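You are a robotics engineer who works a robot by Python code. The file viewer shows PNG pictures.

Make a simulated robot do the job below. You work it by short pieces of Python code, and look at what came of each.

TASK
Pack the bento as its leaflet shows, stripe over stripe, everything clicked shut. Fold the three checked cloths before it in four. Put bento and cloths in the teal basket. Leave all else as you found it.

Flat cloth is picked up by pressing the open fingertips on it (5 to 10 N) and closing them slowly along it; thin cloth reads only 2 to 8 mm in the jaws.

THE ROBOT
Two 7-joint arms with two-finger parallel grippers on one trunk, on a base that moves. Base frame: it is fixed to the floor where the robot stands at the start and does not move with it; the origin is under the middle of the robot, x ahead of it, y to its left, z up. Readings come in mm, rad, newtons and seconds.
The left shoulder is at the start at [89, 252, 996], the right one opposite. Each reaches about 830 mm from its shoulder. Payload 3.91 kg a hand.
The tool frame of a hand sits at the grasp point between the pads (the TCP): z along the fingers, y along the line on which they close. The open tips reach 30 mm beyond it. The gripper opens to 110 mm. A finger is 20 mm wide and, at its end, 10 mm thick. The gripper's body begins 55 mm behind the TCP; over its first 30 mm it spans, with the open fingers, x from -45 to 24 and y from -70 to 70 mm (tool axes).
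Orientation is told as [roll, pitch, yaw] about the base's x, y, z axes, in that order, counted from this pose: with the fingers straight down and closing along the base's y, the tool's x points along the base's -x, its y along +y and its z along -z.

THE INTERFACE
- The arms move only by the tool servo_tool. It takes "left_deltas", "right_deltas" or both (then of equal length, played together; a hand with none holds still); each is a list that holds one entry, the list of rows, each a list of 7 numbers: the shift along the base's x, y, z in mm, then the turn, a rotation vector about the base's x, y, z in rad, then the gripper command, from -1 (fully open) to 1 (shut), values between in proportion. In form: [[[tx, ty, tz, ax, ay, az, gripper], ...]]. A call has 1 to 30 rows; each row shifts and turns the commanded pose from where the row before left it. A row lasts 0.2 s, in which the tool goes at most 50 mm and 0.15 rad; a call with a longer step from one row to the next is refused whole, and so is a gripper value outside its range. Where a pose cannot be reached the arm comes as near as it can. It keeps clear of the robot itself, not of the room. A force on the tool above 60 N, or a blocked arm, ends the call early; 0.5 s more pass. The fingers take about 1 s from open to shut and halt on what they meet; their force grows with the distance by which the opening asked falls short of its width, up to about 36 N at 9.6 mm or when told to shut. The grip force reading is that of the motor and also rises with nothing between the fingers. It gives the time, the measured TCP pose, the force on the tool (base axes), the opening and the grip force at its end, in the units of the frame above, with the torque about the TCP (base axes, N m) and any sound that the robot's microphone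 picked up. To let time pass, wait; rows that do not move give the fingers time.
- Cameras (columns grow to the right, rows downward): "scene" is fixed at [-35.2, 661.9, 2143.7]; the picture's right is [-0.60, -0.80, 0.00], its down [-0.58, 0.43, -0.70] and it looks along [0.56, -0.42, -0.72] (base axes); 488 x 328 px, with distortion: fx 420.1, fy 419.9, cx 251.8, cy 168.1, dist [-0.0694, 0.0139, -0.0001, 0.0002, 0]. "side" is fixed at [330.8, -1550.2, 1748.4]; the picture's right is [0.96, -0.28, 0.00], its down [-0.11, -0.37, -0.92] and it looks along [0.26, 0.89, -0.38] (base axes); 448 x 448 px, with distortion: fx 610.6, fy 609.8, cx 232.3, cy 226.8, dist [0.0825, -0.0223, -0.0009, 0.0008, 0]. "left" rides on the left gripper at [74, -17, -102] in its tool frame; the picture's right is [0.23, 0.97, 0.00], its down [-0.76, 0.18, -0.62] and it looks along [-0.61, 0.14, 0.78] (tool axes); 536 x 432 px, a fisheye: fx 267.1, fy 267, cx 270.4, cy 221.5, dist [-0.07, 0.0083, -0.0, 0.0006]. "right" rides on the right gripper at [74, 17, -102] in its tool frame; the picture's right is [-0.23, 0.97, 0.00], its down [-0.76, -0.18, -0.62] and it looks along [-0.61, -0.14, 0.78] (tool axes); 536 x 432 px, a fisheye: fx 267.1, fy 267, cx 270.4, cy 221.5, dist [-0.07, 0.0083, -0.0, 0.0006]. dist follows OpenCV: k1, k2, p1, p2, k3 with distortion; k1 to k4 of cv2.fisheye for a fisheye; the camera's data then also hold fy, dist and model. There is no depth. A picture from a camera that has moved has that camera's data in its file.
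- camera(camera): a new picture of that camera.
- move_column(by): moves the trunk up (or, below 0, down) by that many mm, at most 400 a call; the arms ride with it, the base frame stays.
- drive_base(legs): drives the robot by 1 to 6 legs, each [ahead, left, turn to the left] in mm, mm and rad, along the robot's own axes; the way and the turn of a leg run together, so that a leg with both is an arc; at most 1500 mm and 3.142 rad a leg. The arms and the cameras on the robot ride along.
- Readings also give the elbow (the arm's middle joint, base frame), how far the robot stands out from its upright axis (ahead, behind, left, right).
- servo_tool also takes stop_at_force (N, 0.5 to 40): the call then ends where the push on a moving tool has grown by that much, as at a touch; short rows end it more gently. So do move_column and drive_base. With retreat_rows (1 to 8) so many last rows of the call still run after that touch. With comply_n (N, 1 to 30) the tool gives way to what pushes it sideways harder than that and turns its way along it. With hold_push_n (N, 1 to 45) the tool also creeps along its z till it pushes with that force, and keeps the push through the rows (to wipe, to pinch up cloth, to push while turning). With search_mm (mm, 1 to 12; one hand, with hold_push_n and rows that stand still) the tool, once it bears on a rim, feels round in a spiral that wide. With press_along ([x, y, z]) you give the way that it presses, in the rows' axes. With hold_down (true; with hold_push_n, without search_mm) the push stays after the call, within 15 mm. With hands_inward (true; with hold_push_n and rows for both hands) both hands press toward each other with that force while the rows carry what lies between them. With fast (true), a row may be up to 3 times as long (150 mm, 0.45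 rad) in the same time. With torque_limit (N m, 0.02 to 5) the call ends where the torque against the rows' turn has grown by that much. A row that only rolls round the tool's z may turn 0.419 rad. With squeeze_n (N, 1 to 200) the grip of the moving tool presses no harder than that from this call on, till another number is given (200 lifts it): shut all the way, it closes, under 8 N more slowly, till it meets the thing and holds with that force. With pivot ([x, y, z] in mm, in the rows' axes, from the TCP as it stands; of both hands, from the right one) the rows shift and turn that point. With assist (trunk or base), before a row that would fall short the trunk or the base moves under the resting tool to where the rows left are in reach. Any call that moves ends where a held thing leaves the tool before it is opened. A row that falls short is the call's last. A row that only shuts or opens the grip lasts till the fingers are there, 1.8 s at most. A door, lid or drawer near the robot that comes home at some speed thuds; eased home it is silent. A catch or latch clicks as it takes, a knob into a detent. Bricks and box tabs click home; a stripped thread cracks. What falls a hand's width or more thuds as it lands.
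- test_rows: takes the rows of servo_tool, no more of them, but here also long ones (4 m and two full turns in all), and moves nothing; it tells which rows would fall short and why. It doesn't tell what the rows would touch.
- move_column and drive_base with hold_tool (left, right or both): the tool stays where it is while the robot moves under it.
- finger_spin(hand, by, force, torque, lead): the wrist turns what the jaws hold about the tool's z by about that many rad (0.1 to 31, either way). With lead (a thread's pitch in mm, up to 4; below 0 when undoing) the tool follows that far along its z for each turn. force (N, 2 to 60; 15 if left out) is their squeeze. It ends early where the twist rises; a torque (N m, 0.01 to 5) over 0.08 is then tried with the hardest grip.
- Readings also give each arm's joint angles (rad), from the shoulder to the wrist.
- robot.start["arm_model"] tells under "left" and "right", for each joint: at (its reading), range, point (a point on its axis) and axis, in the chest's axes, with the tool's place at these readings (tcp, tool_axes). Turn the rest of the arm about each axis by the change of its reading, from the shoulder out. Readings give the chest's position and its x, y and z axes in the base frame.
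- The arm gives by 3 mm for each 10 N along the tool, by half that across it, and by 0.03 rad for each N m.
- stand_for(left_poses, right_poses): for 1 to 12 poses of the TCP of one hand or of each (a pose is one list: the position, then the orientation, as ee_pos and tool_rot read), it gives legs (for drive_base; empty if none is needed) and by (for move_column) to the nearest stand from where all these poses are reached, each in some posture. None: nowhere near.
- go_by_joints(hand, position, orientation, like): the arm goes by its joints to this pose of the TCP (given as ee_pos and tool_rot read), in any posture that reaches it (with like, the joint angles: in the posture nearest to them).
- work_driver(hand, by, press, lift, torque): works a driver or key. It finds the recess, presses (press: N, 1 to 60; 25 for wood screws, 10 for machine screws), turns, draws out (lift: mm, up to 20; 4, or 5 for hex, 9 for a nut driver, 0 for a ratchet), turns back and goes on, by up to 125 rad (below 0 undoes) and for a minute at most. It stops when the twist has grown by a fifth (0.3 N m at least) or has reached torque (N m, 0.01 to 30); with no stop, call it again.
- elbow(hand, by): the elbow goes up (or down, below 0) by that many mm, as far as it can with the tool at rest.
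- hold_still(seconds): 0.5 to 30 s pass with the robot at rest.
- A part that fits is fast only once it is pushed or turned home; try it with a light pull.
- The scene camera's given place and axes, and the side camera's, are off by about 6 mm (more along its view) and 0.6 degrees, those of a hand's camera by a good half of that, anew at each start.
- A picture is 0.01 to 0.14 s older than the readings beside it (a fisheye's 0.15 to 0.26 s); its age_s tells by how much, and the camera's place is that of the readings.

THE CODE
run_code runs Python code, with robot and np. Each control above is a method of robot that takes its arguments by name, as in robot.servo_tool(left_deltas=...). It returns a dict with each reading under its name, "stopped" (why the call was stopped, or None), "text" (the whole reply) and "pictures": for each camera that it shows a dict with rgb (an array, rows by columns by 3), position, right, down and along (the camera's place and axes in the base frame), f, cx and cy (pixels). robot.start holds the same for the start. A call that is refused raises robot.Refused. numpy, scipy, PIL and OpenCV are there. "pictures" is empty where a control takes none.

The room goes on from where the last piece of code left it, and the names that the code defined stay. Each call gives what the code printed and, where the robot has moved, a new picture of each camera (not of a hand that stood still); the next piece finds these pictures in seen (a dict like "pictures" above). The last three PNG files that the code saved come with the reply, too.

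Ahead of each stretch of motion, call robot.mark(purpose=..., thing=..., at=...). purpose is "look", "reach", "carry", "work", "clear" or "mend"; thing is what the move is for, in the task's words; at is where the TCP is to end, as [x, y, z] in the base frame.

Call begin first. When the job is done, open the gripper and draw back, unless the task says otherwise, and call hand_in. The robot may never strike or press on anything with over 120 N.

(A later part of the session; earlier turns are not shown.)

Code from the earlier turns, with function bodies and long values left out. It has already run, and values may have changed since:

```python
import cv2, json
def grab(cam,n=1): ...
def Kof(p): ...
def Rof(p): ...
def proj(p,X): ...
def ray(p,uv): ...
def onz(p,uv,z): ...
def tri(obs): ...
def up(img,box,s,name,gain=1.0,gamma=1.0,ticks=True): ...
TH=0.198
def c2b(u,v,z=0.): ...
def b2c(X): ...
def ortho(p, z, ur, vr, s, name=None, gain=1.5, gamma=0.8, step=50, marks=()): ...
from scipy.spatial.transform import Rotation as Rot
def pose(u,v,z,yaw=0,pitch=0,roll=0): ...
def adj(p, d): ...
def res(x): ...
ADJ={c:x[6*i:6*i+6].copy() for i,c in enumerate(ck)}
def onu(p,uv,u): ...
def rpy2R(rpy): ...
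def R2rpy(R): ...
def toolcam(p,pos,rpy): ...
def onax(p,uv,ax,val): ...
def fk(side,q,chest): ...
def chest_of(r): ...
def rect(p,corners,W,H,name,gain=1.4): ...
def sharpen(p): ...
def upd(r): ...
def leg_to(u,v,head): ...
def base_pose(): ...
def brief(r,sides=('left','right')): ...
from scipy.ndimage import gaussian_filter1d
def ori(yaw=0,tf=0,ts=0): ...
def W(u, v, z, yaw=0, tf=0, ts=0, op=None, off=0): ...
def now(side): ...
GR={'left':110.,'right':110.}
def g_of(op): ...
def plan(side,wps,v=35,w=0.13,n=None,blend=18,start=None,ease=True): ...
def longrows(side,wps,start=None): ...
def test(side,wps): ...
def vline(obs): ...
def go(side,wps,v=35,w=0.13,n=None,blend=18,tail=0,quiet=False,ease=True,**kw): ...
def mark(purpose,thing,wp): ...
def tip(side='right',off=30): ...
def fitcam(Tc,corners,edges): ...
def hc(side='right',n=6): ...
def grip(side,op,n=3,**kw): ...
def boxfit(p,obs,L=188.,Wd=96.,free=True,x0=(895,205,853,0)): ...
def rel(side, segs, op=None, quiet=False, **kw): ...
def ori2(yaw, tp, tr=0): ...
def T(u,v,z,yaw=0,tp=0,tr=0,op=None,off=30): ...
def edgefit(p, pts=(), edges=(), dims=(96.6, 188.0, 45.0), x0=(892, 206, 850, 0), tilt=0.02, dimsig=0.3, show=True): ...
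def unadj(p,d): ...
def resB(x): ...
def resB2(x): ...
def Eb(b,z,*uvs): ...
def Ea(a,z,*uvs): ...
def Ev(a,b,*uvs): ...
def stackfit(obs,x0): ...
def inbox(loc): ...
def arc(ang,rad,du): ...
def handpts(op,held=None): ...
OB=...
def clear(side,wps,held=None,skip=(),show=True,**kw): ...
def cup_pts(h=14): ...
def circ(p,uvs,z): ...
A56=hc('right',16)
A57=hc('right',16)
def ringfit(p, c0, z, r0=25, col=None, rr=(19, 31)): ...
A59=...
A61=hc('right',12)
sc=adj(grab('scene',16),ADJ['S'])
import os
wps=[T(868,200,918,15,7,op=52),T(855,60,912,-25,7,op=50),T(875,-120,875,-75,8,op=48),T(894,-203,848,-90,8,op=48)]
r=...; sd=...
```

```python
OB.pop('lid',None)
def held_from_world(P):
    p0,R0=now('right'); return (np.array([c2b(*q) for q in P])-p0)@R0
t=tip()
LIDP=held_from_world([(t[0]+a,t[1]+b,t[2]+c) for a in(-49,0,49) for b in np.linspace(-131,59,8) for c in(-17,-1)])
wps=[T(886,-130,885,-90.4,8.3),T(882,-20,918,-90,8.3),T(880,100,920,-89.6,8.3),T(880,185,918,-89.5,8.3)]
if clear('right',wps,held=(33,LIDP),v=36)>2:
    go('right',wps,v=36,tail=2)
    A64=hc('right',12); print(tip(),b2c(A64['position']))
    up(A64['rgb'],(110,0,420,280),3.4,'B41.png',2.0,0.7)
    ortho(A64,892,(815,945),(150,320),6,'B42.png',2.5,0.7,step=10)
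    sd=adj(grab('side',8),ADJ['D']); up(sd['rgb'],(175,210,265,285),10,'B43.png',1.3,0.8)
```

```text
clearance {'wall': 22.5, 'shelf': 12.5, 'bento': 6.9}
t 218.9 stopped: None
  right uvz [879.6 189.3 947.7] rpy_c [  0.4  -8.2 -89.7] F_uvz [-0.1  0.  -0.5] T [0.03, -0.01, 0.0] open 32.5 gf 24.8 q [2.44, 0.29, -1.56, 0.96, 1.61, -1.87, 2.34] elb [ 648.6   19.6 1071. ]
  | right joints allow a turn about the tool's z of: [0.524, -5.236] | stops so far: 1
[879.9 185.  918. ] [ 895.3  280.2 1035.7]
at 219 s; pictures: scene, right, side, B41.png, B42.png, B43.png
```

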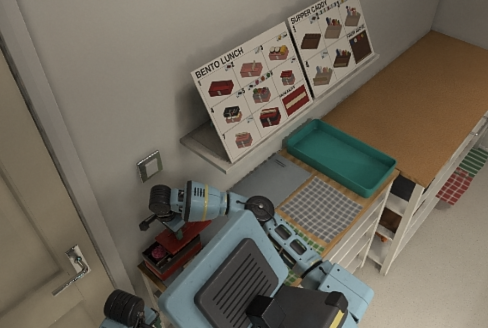

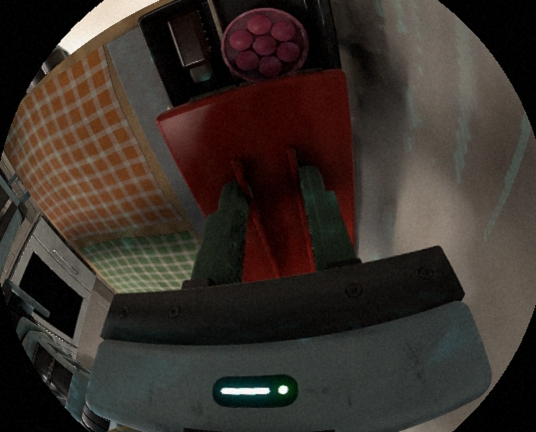

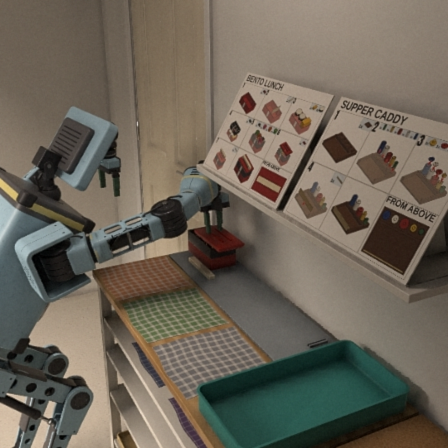

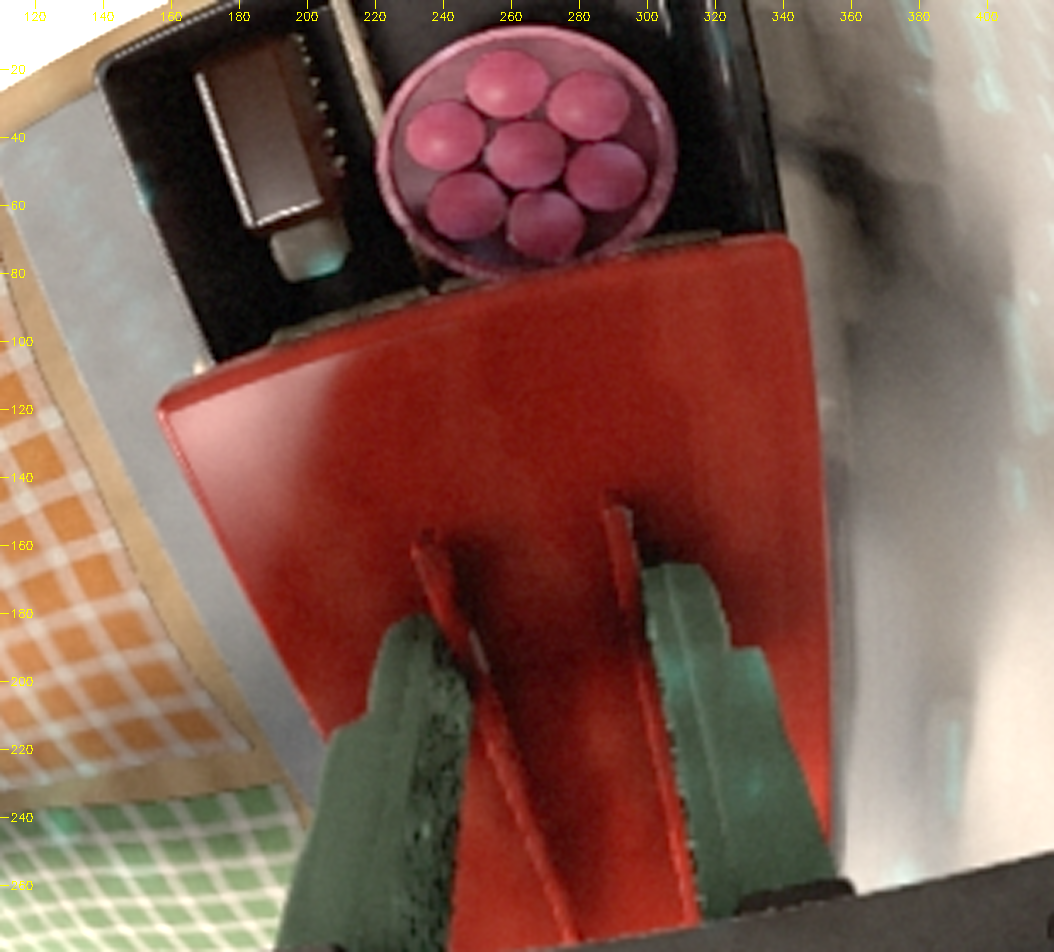

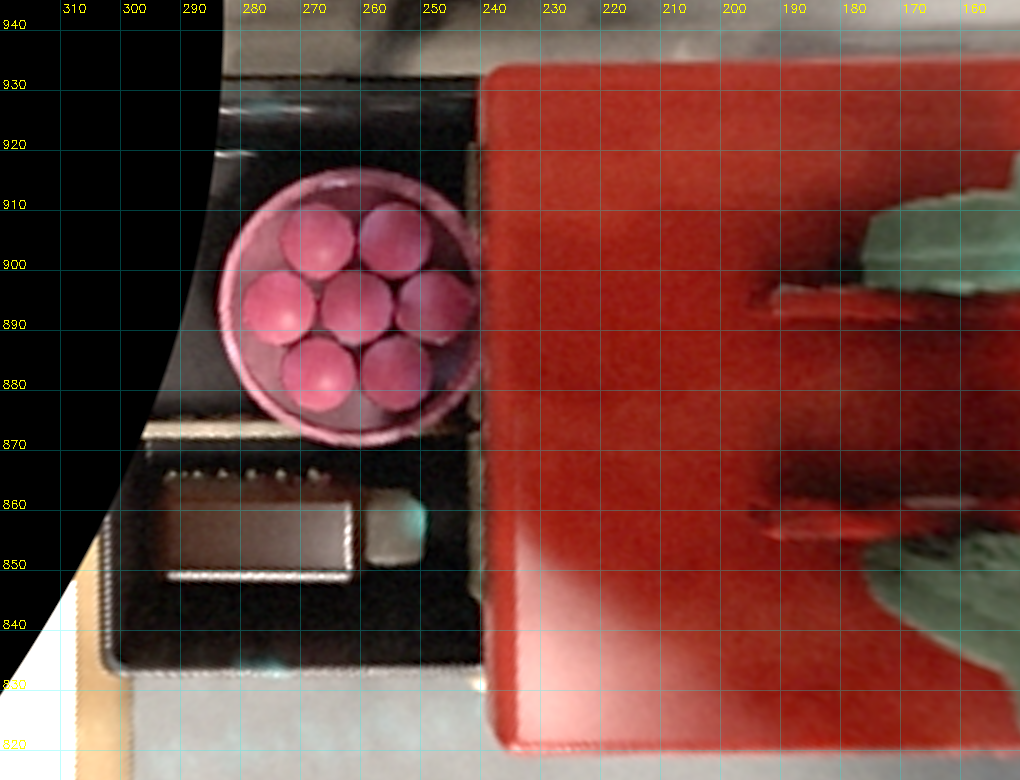

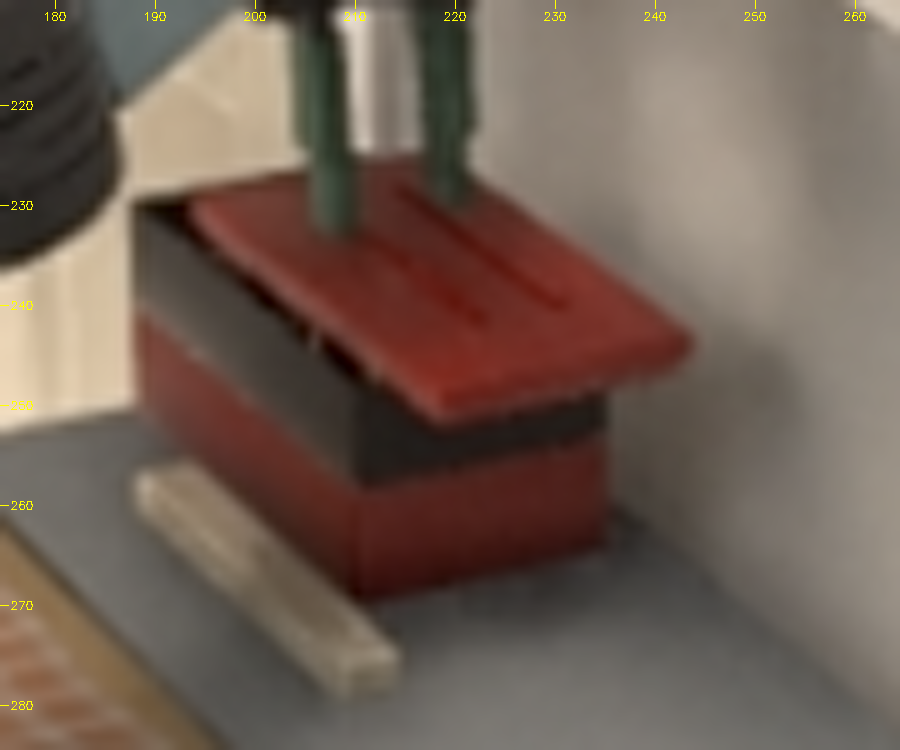

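```python
def edge_scan(p,z,axis,c0,span,along,fn,sign=0,sig=3):
    # axis 'u': find u of an edge running along v; fn maps rgb->scalar
    out=[]
    cs=np.arange(c0-span,c0+span,0.1)
    img=np.asarray(p['rgb'],np.float32)
    for a in along:
        prof=0
        for da in(-1.5,-.5,.5,1.5):
            U,V=(cs,np.full_like(cs,a+da)) if axis=='u' else (np.full_like(cs,a+da),cs)
            X=np.stack([U*np.cos(TH)-V*np.sin(TH),U*np.sin(TH)+V*np.cos(TH),np.full_like(U,z)],-1)
            uv=proj(p,X).astype(np.float32); prof=prof+fn(cv2.remap(img,uv[None,:,0],uv[None,:,1],cv2.INTER_CUBIC)[0])
        d=np.gradient(gaussian_filter1d(prof,sig)); d=np.abs(d) if sign==0 else d*sign
        out.append(cs[np.argmax(d)])
    out=np.array(out); k=np.polyfit(along,out,1)
    return out,k
red=lambda c:c[:,0]-c[:,1]; lum=lambda c:c.sum(1)
def rep(n,o,k,al): print(n,np.round(o,1),'slope deg %.2f'%np.degrees(k[0]),'mid %.2f'%np.polyval(k,np.mean(al)))
al=np.arange(165,236,10); o,k=edge_scan(A64,915.5,'u',832,4,al,red,1); rep('lid front',o,k,al)
al=np.arange(110,236,12); o,k=edge_scan(A64,915.5,'u',928,4,al,red,-1); rep('lid back',o,k,al)
al=np.arange(840,925,10); o,k=edge_scan(A64,906.5,'v',243.5,4,al,red,-1); rep('lid end',o,k,al)
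al=np.arange(246,298,6); o,k=edge_scan(A64,892,'u',832.5,3,al,lum,-1); rep('tier front',o,k,al)
al=np.arange(838,856,4); o,k=edge_scan(A64,892,'v',303,2.5,al,lum,1); rep('tier end',o,k,al)
for q,nm in((A59,'A59'),(A61,'A61')):
    al=np.arange(135,300,15); o,k=edge_scan(q,892,'u',928,8,al[al<228],lum,1); rep(nm+' back',o,k,al[al<228])
    al=np.arange(845,880,5); o,k=edge_scan(q,892,'v',304,6,al,lum,1); rep(nm+' left',o,k,al)
al=np.arange(842,925,10); o,k=edge_scan(A57,808,'v',304,6,al,red,-1); rep('A57 red foot',o,k,al)
al=np.arange(842,925,10); o,k=edge_scan(A56,808,'v',304,6,al,red,-1); rep('A56 red foot',o,k,al)
```

```text
lid front [835.5 831.9 832.  831.9 831.8 831.7 831.8 831.7] slope deg -1.92 mid 832.29
lid back [930.5 929.6 929.3 929.1 929.1 929.1 929.1 928.8 928.6 928.3 928.2] slope deg -0.84 mid 929.06
lid end [243.2 243.4 242.5 243.2 243.1 243.9 243.2 243.1 244.6] slope deg 0.65 mid 243.36
tier front [833.9 833.8 833.8 833.6 833.5 833.3 833.4 833.3 833.2] slope deg -0.86 mid 833.53
tier end [303.5 303.6 303.7 303.7 303.6] slope deg 0.43 mid 303.62
A59 back [930.3 929.8 929.6 929.1 928.8 928.1 927.8] slope deg -1.60 mid 929.07
A59 left [305.1 305.2 305.3 305.3 305.3 305.3 305.2] slope deg 0.20 mid 305.24
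A61 back [934.3 933.9 933.4 933.3 932.9 932.1 921.2] slope deg -5.92 mid 931.59
A61 left [308.  308.1 308.1 308.2 308.2 308.2 308.4] slope deg 0.61 mid 308.17
A57 red foot [303.1 302.9 303.3 303.4 303.5 303.8 303.6 303.6 303.6] slope deg 0.49 mid 303.42
A56 red foot [305.7 305.7 305.6 305.7 305.8 305.9 306.1 306.1 306.1] slope deg 0.38 mid 305.86
at 219 s; pictures: none, as the robot has not moved
```

```python
rel('right',[(0.2,14,0,1),(0.3,28,-1,1),(0.1,14,-2,1),(0,4.2,-2.5,1),(0,0,0,2)])
A65=hc('right',12); print(b2c(A65['position']))
up(A65['rgb'],(140,30,370,150),4.6,'B44.png',2.2,0.7)
sd=adj(grab('side',8),ADJ['D']); up(sd['rgb'],(175,210,265,285),10,'B45.png',1.3,0.8)
ortho(A65,892,(815,945),(270,330),8,'B46.png',2.5,0.7,step=10)
```

```text
t 220.2 stopped: None
  right uvz [881.  250.1 942.6] rpy_c [  0.4  -8.2 -89.7] F_uvz [-0.1 -0.1 -0.8] T [0.05, -0.01, -0.01] open 32.5 gf 24.5 q [2.43, 0.11, -1.54, 0.77, 1.58, -1.86, 2.34] elb [ 649.7   80.7 1067.9]
  | right joints allow a turn about the tool's z of: [0.698, -5.236] | stops so far: 1
  tip [881.2 245.8 912.9]
[ 896.4  340.8 1030.5]
at 220 s; pictures: scene, right, side, B44.png, B45.png, B46.png
```

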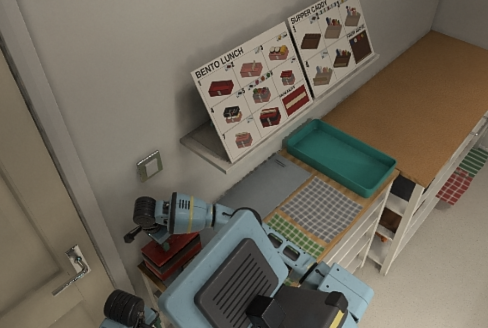

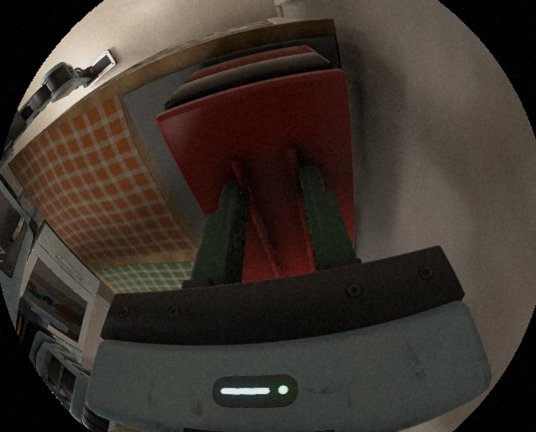

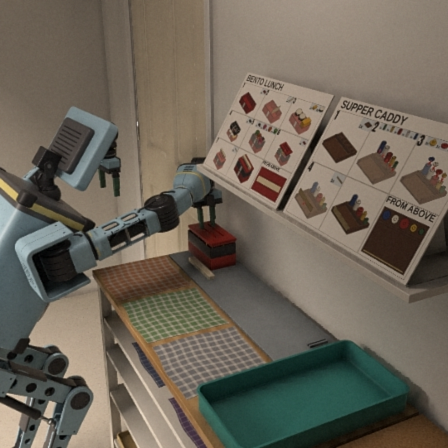

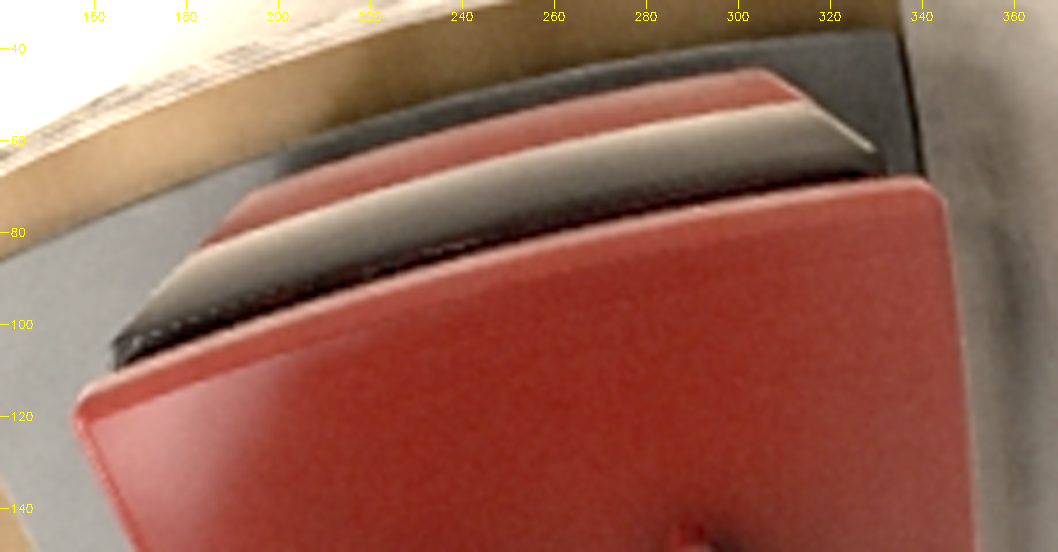

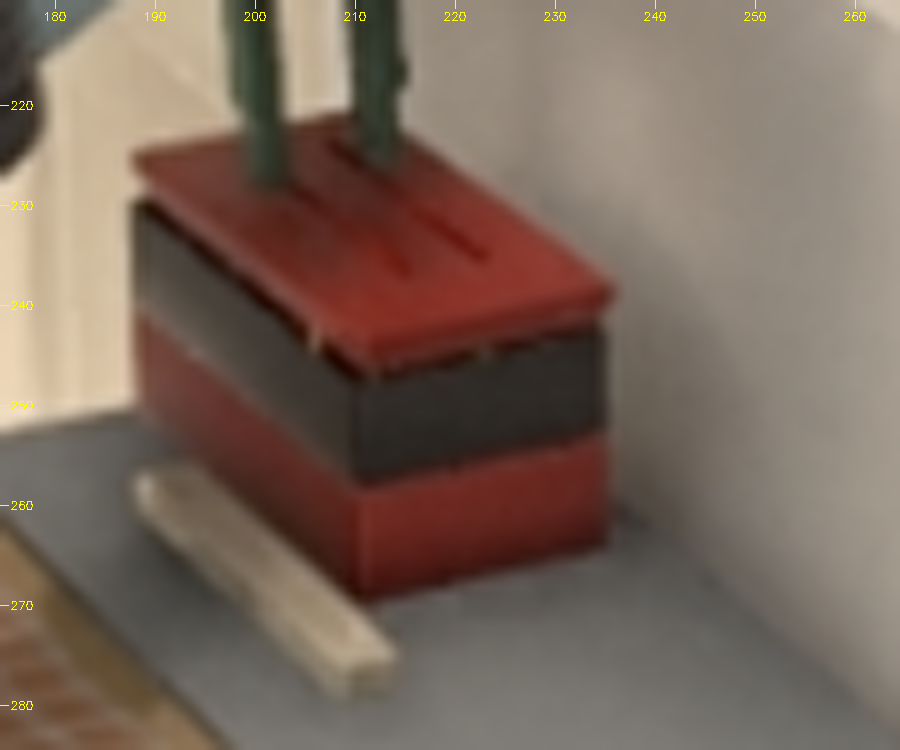

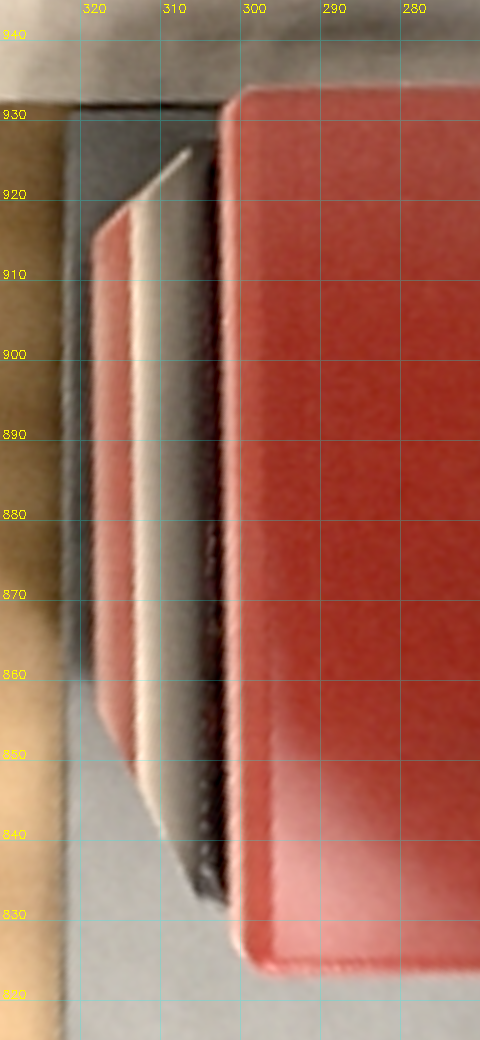

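```python
al=np.arange(840,925,8); o,k=edge_scan(A65,902,'v',304.5,3,al,red,-1,2); rep('lid end',o,k,al)
al=np.arange(840,925,8); o,k=edge_scan(A65,850,'v',305.5,3,al,red,1,2); rep('seam',o,k,al)
al=np.arange(840,925,8); o,k=edge_scan(A65,808,'v',305,3,al,red,-1,2); rep('foot',o,k,al)
al=np.arange(240,298,8); o,k=edge_scan(A65,910.5,'u',833,3,al,red,1,2); rep('lid front',o,k,al)
al=np.arange(180,298,10); o,k=edge_scan(A65,910.5,'u',929,3,al,red,-1,2); rep('lid back',o,k,al)
sd=adj(grab('side',30),ADJ['D'])
up(sd['rgb'],(182,215,242,275),17,'B47.png',1.5,0.7)
def boxpx(p,c,yaw,z):
    P=[c2b(*(np.r_[c,z]+Rot.from_euler('z',yaw,degrees=True).apply([a*48.3,b*94,0]))) for a,b in((-1,1),(-1,-1),(1,-1),(1,1))]
    return np.round(proj(p,P),2).tolist()
for z in(808,850,892,902,911): print(z,boxpx(sd,(881,211),0.5,z))
```

```text
lid end [304.4 304.6 304.7 304.7 304.8 304.7 305.  305.  305.2 305.3 305.5] slope deg 0.69 mid 304.90
seam [304.9 304.9 304.9 304.9 305.2 304.8 305.  305.3 305.4 305.5 305.6] slope deg 0.52 mid 305.13
foot [304.1 304.2 304.4 304.8 304.5 304.9 304.8 304.8 304.8 304.9 305.1] slope deg 0.61 mid 304.66
lid front [833.  833.  833.1 833.2 833.1 833.  833.  832.9] slope deg -0.09 mid 833.04
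lid back [930.9 929.9 929.8 930.2 930.2 930.2 930.2 929.8 929.6 929.5 929.4 929.3] slope deg -0.57 mid 929.92
808 [[187.39, 251.33], [210.03, 271.41], [234.68, 265.61], [210.83, 246.28]]
850 [[187.09, 240.92], [209.88, 260.39], [234.72, 254.77], [210.7, 236.04]]
892 [[186.79, 230.37], [209.73, 249.21], [234.76, 243.77], [210.56, 225.65]]
902 [[186.71, 227.83], [209.69, 246.52], [234.76, 241.13], [210.53, 223.16]]
911 [[186.65, 225.55], [209.66, 244.1], [234.77, 238.74], [210.5, 220.9]]
at 220 s; pictures: B47.png
```

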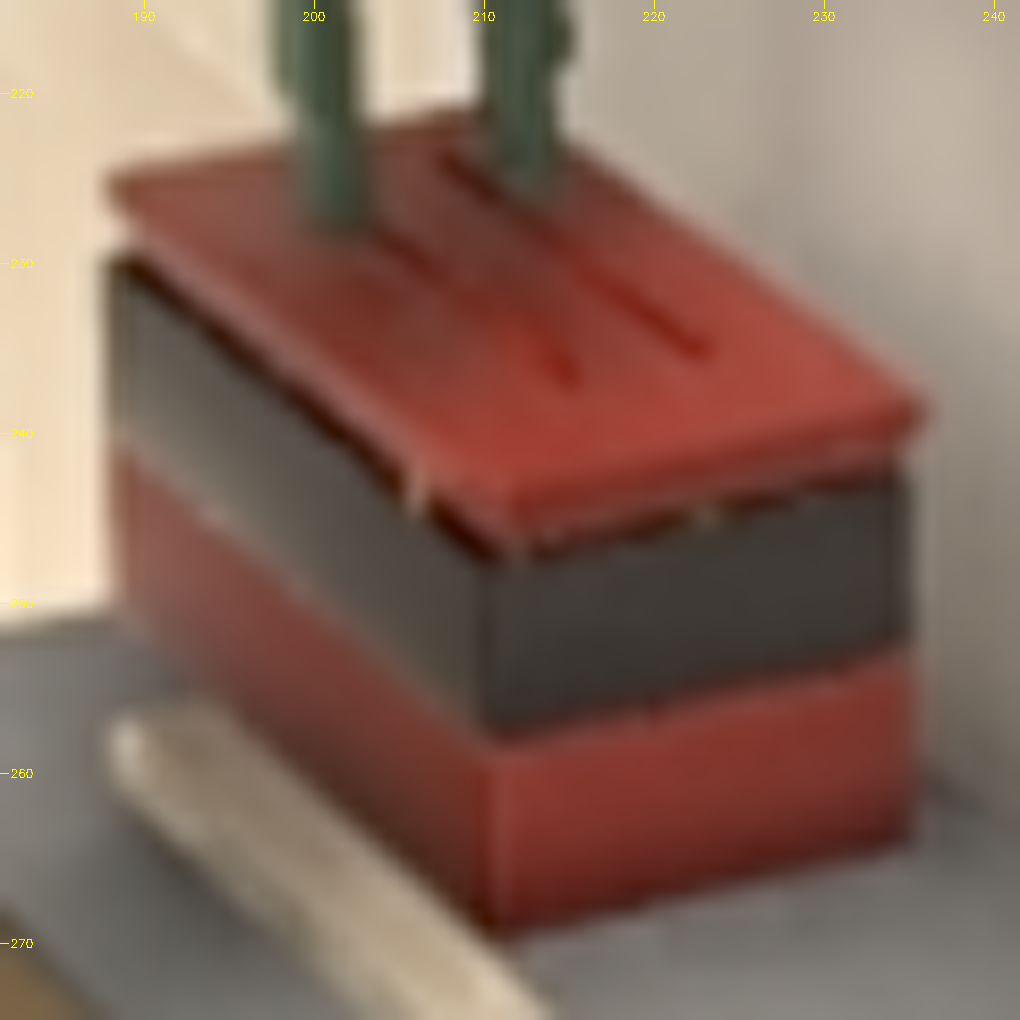

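```python
rel('right',[(-1.3,0.3,-1.5,1,(0,0,-0.35))],quiet=True)
r=rel('right',[(0,0,-12,8),(0,0,0,1)],stop_at_force=3)
A66=hc('right',12)
up(A66['rgb'],(140,30,370,150),4.6,'B48.png',2.2,0.7)
sd=adj(grab('side',20),ADJ['D']); up(sd['rgb'],(182,215,242,275),17,'B49.png',1.5,0.7)
```

```text
t 222.6 stopped: stopped in row 7 (right hand): the force on the tool changed by as much as was asked; the commanded pose now lies on the row's line, as far along as the tool got
  right uvz [879.8 250.4 934.2] rpy_c [  0.4  -8.3 -89.7] F_uvz [-0.4  0.2  0.2] T [-0.04, -0.06, -0.01] open 32.5 gf 25.0 q [2.41, 0.12, -1.54, 0.8, 1.57, -1.85, 2.36] elb [ 650.8   77.5 1063.1]
  | right joints allow a turn about the tool's z of: [0.524, -5.236] | stops so far: 1 | stopped in row 7 (right hand): the force on the tool changed by as much as was asked; the commanded pose now lies on the row's line, as far along as the tool got
  tip [880.  246.1 904.5]
at 223 s; pictures: scene, right, side, B48.png, B49.png
```

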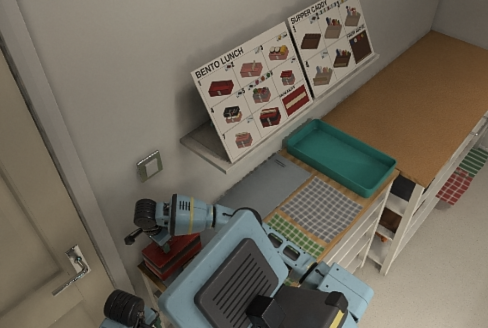

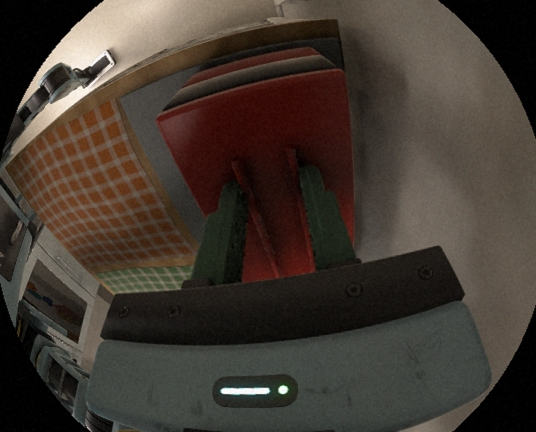

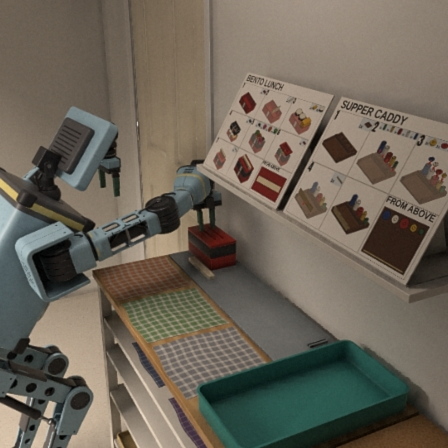

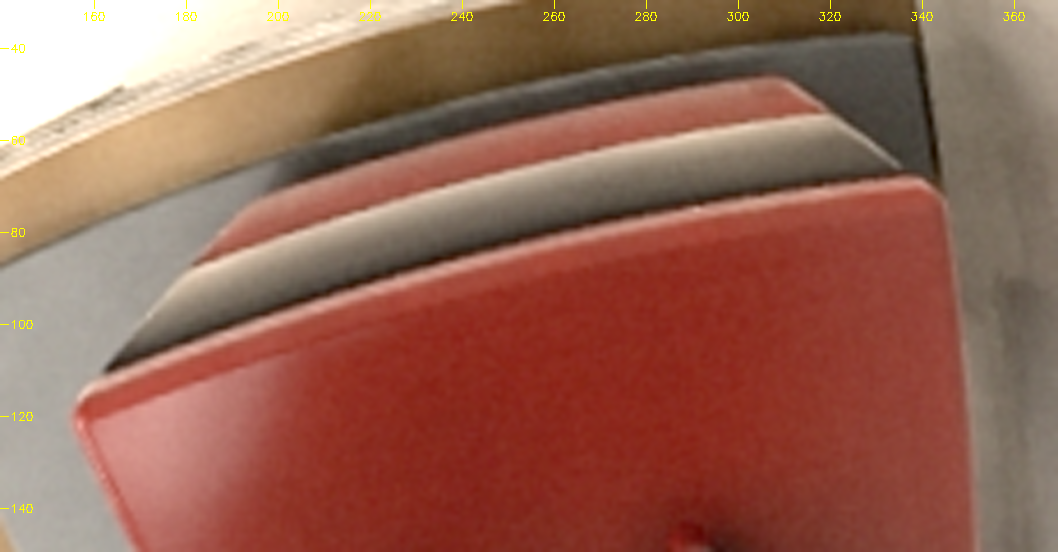

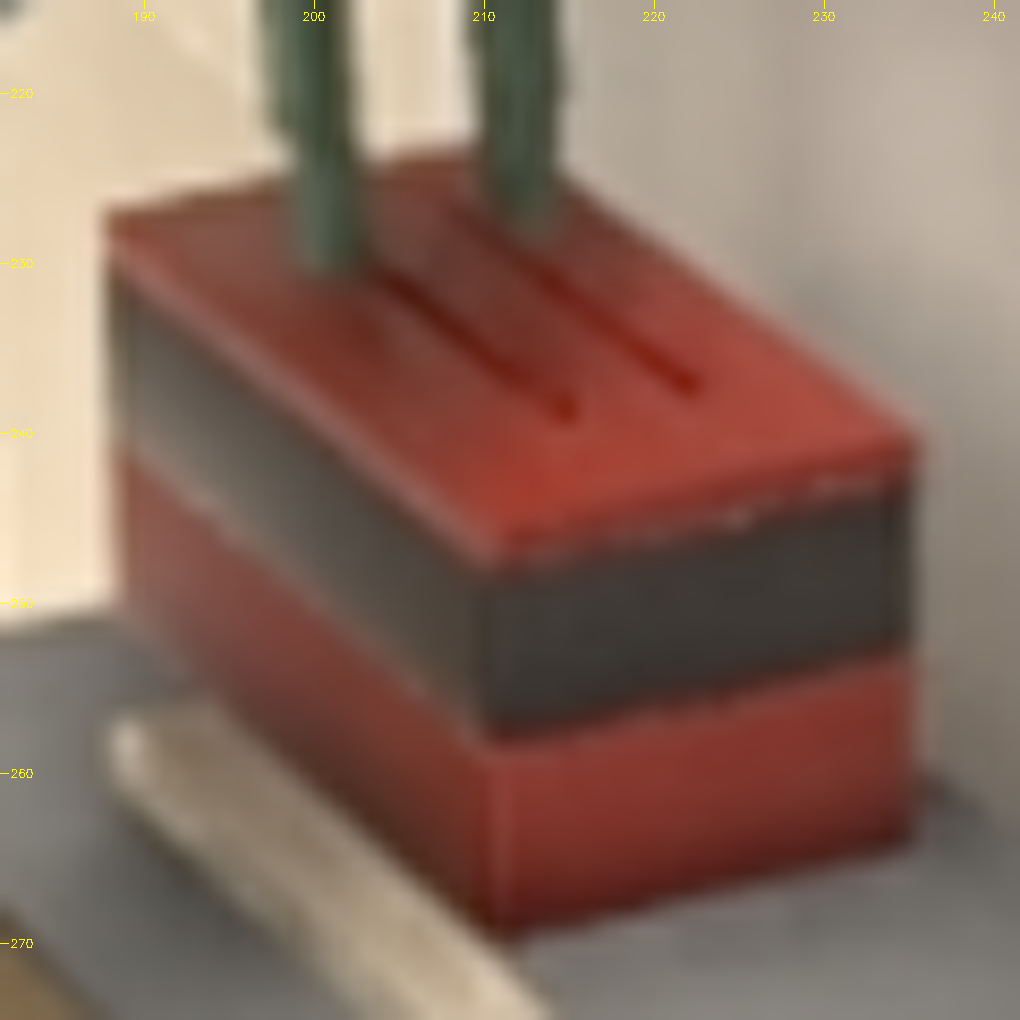

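```python
mark('work','lid',T(880,246,902,-89.7,8.3))
r=rel('right',[(0,0,0,6)],hold_push_n=25,press_along=[0,0,-1])
sd=adj(grab('side',20),ADJ['D']); up(sd['rgb'],(182,215,242,275),17,'B50.png',1.5,0.7)
```

```text
t 224.0 stopped: None
  right uvz [879.1 250.7 932.3] rpy_c [  0.7  -8.  -89.6] F_uvz [ 2.   0.7 24.4] T [-0.15, -0.01, 0.07] open 32.5 gf 24.6 q [2.4, 0.12, -1.54, 0.8, 1.57, -1.85, 2.36] elb [ 650.6   76.5 1061. ]
  | right joints allow a turn about the tool's z of: [0.524, -5.236] | heard: snap | stops so far: 1
  tip [879.5 246.5 902.6]
at 224 s; pictures: scene, side, B50.png
```

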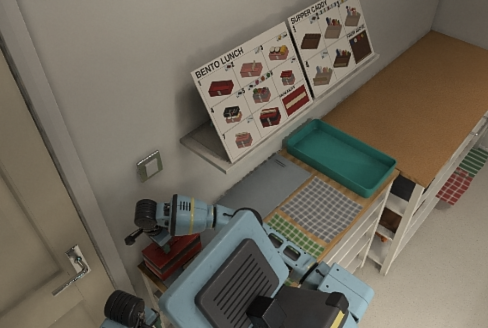

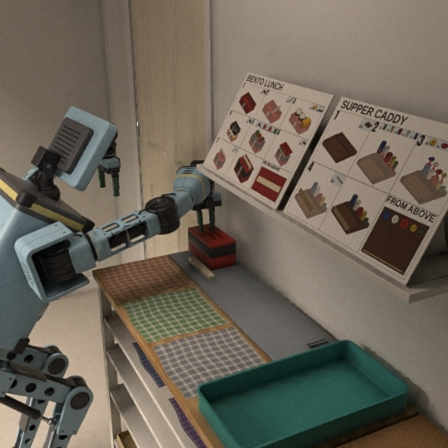

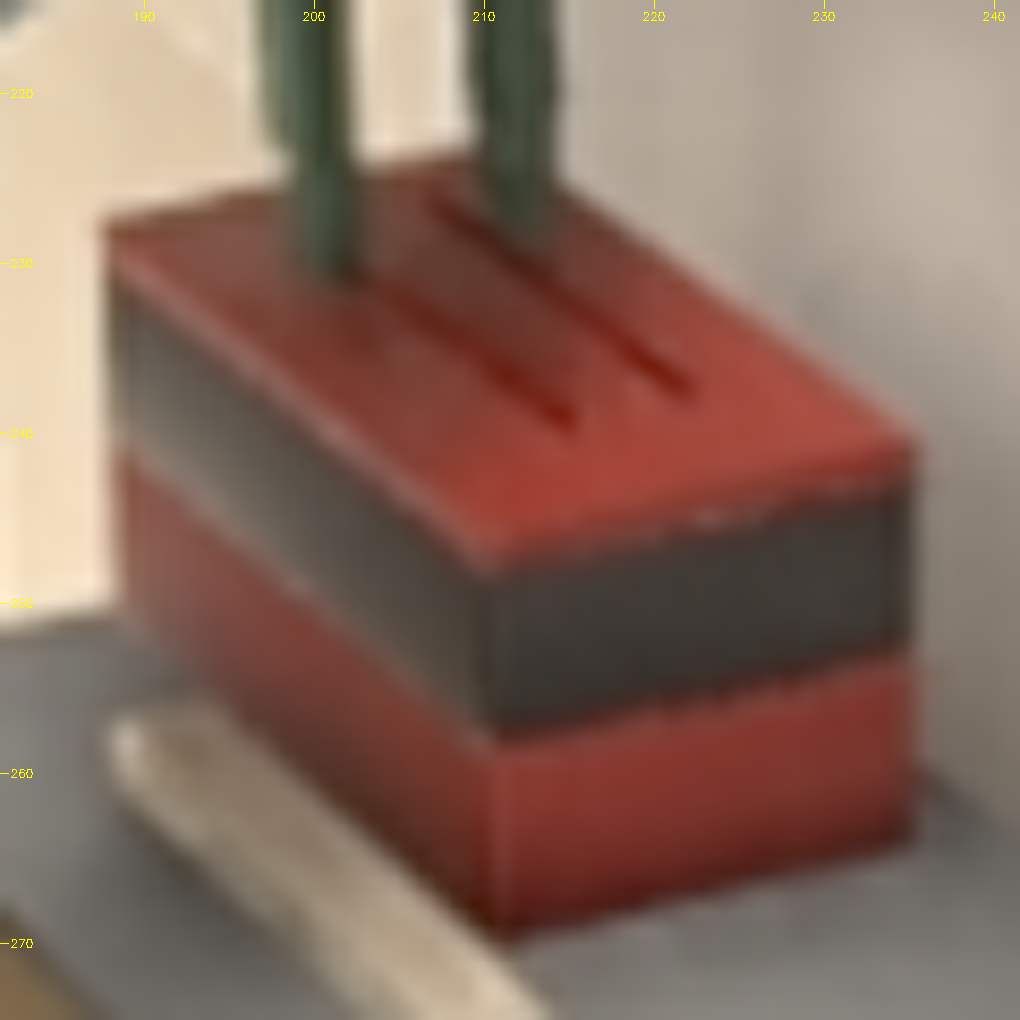

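```python
def Fz(r,side='right'): return b2c(r[side+'_force'])[2]
r=rel('right',[(0,0,7,2),(0,0,0,2)],quiet=True); print(tip(),Fz(r))
for i in range(5):
    f=Fz(r)
    if f<-2.0: break
    dz=float(np.clip((f+2.8)*0.33,0.7,3))
    r=rel('right',[(0,0,dz,1),(0,0,0,2)],quiet=True); print(round(dz,1),tip(),b2c(r['right_force']),r['right_opening'],[l for l in r['text'].split('\n') if 'heard' in l])
sd=adj(grab('side',20),ADJ['D']); up(sd['rgb'],(182,215,242,275),17,'B51.png',1.5,0.7)
```

```text
[879.5 246.4 902.7] 10.9
3.0 [879.7 246.4 902.7] [-1.9  1.1  5.2] 32.5 []
2.6 [879.6 246.4 902.8] [0.9 1.6 2. ] 32.5 []
1.6 [879.8 246.2 903.1] [-0.   0.9 -2.1] 32.5 []
at 227 s; pictures: scene, side, B51.png
```

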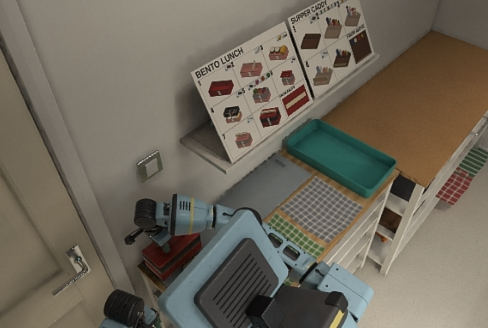

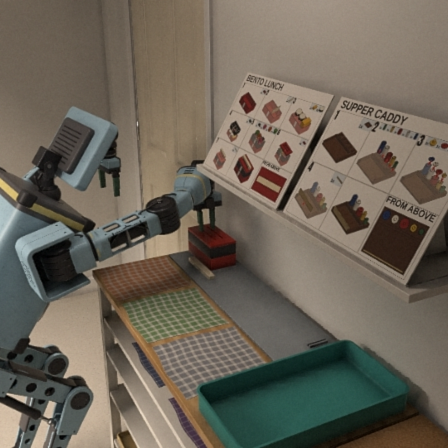

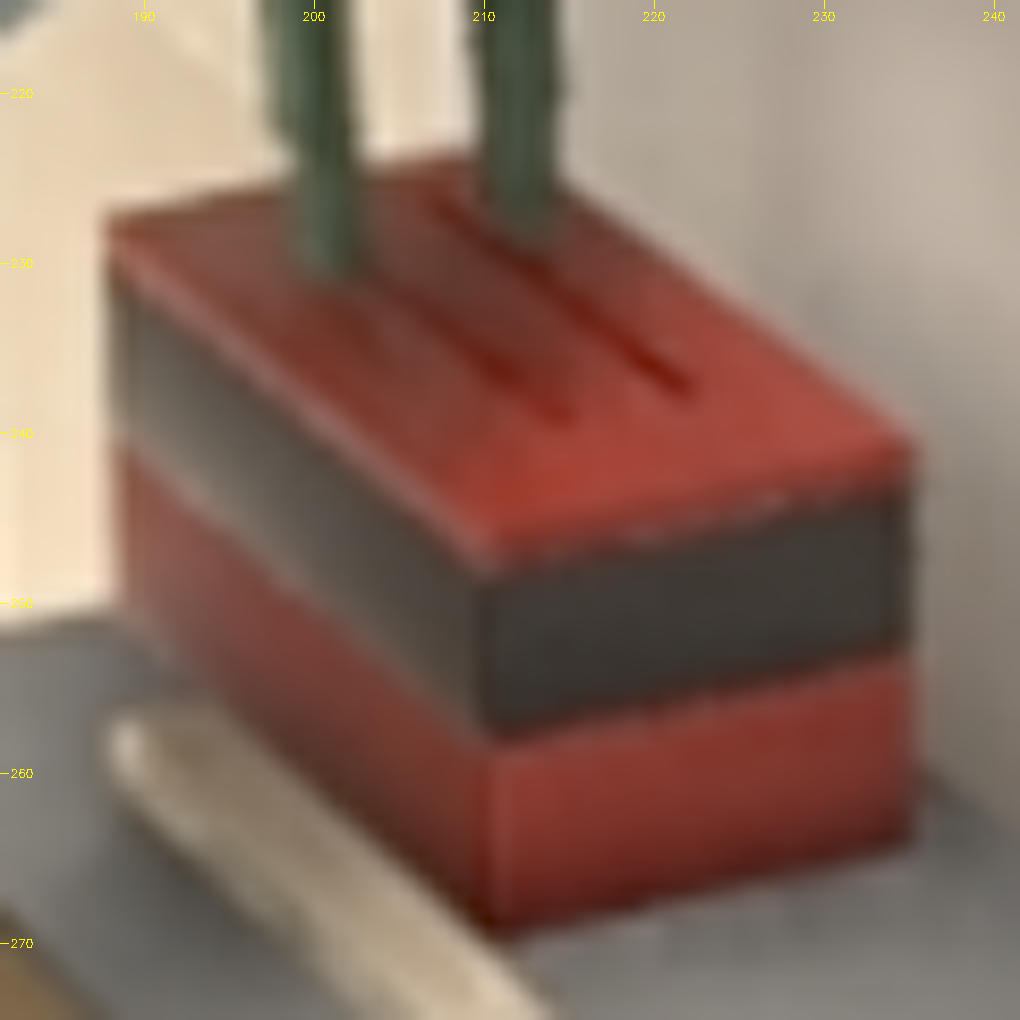

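```python
r=rel('right',[(0,0,0.9,1),(0,0,0,2)],quiet=True); print(tip(),b2c(r['right_force']))
held=Fz(r)<-2.5
r=rel('right',[(0,0,-1.4,1),(0,0,0,1)],quiet=True); print(tip(),b2c(r['right_force']))
if held:
    mark('clear','lid',T(880,246,920,-90,8))
    GR['right']=32; grip('right',44,n=2)
    rel('right',[(0,0,5,1),(-2,-3,14,1)],quiet=True); print(tip())
    OB['bento']=(831,929,116,306,800,902); OB['ribs']=(863,898,148,273,900,908)
    wps=[T(850,170,924,-90,3,op=44),T(812,98,915,-90,-3,op=44),T(810,94,848,-90,-5,op=44)]
    print(test('right',wps+[T(810,100,815,-90,-5),T(810,100,915,-90,-5),T(880,171,920,-90,-5),T(880,171,908,-90,-5)]))
    if tip()[2]>915 and clear('right',wps,v=34,blend=12)>4:
        mark('reach','chopstick case',T(810,100,815,-90,-5))
        go('right',wps,v=34,blend=12,tail=2)
        A67=hc('right',10); print(tip(),b2c(A67['position']))
        ortho(A67,821,(770,860),(30,210),6,'B52.png',1.8,0.8,step=10)
        sd=adj(grab('side',20),ADJ['D']); up(sd['rgb'],(180,230,250,290),14,'B53.png',1.5,0.7)
```

```text
[880.3 245.9 903.6] [-0.1 -0.1 -4.9]
[879.7 245.9 903. ] [-0.8  0.6 -2. ]
t 229.4 stopped: None
  right uvz [879.8 249.7 933.2] rpy_c [  0.1  -8.1 -89.6] F_uvz [-0.2 -0.2  0. ] T [0.01, -0.03, -0.01] open 43.4 gf 0.1 q [2.4, 0.12, -1.53, 0.79, 1.56, -1.86, 2.35] elb [ 651.2   78.5 1061. ]
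  | right joints allow a turn about the tool's z of: [0.524, -5.236] | stops so far: 1
[877.6 242.8 922.1]
every row is in reach
clearance {'shelf': 23.6, 'bento': 8.0, 'ribs': 11.8}
t 232.6 stopped: None
  right uvz [809.9  91.6 878.2] rpy_c [ -0.1   4.6 -89.8] F_uvz [ 0.5 -0.2  0.3] T [0.03, 0.08, 0.01] open 43.4 gf 0.1 q [2.31, 0.82, -1.51, 1.59, 1.7, -1.65, 2.48] elb [ 598.5 -143.5 1022. ]
  | right joints allow a turn about the tool's z of: [0.524, -5.411] | stops so far: 1
[809.9  94.  848.3] [826.7 160.7 984. ]
at 233 s; pictures: scene, right, side, B52.png, B53.png
```

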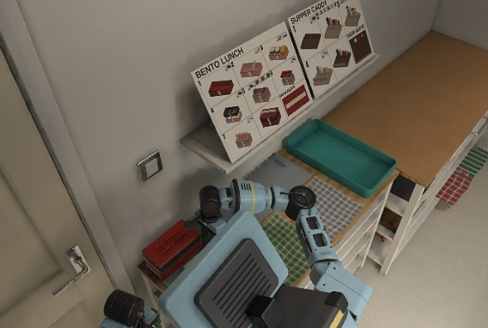

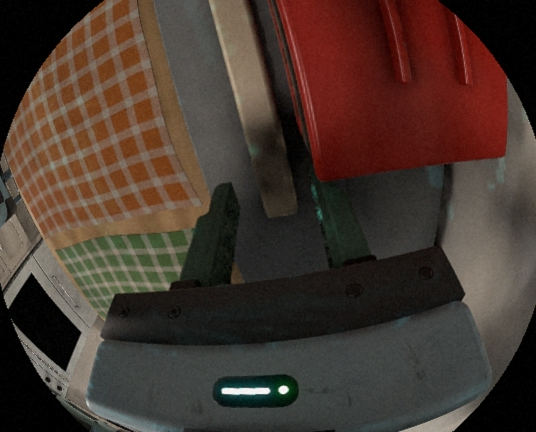

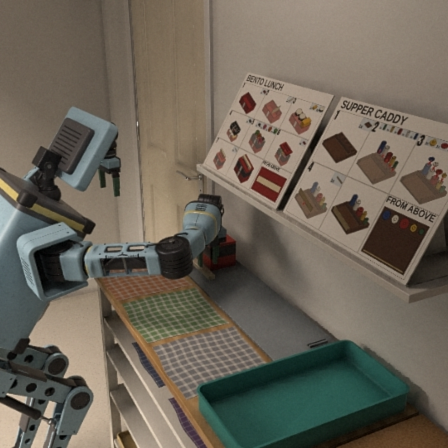

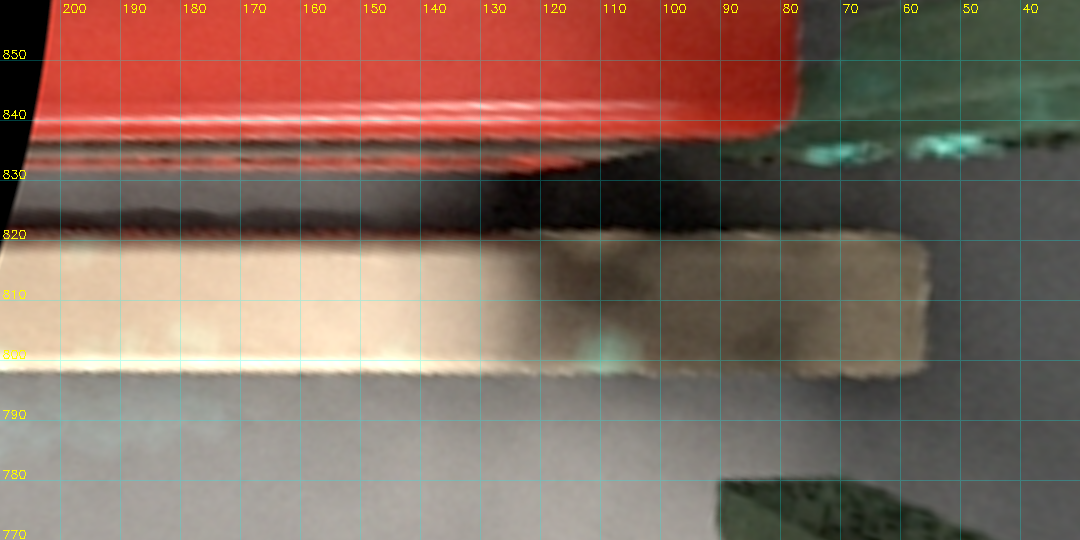

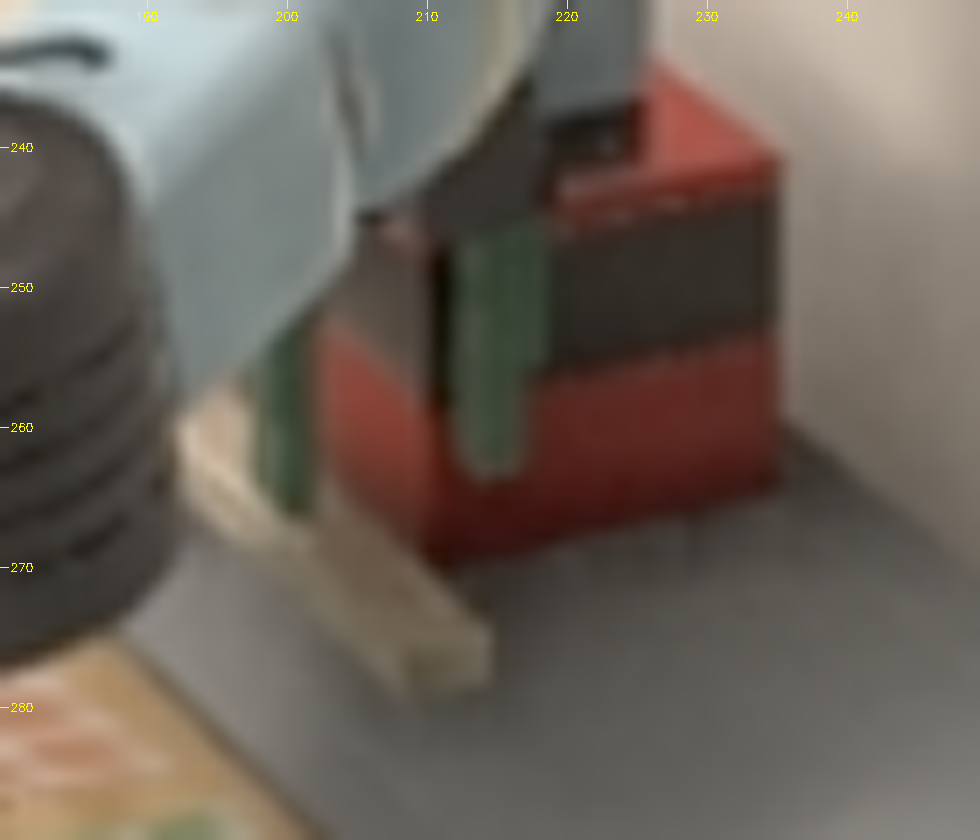

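```python
for z in(897,900,903):
    al=np.arange(124,150,5); o1,_=edge_scan(A67,z,'u',928,5,al,red,-1,2); o2,_=edge_scan(A67,z,'u',832,3,al,red,1,2)
    al2=np.arange(845,920,12); o3,k=edge_scan(A67,z,'v',118,5,al2,red,1,2)
    print(z,o1.mean().round(1),o2.mean().round(1),(o1-o2).mean().round(1),o3.round(1))
ortho(A67,901,(820,940),(105,175),8,'B54.png',1.5,0.8,step=10)
up(A67['rgb'],(230,140,340,230),9,'B55.png',2.5,0.8)
```

```text
897 931.2 832.3 98.9 [116.  116.2 116.1 116.2 116.2 116.3 116.3]
900 927.6 832.1 95.6 [117.6 117.7 117.6 117.7 117.8 117.9 117.8]
903 924.0 831.9 92.1 [119.1 119.2 119.1 119.2 119.4 119.4 119.4]
at 233 s; pictures: B54.png, B55.png
```

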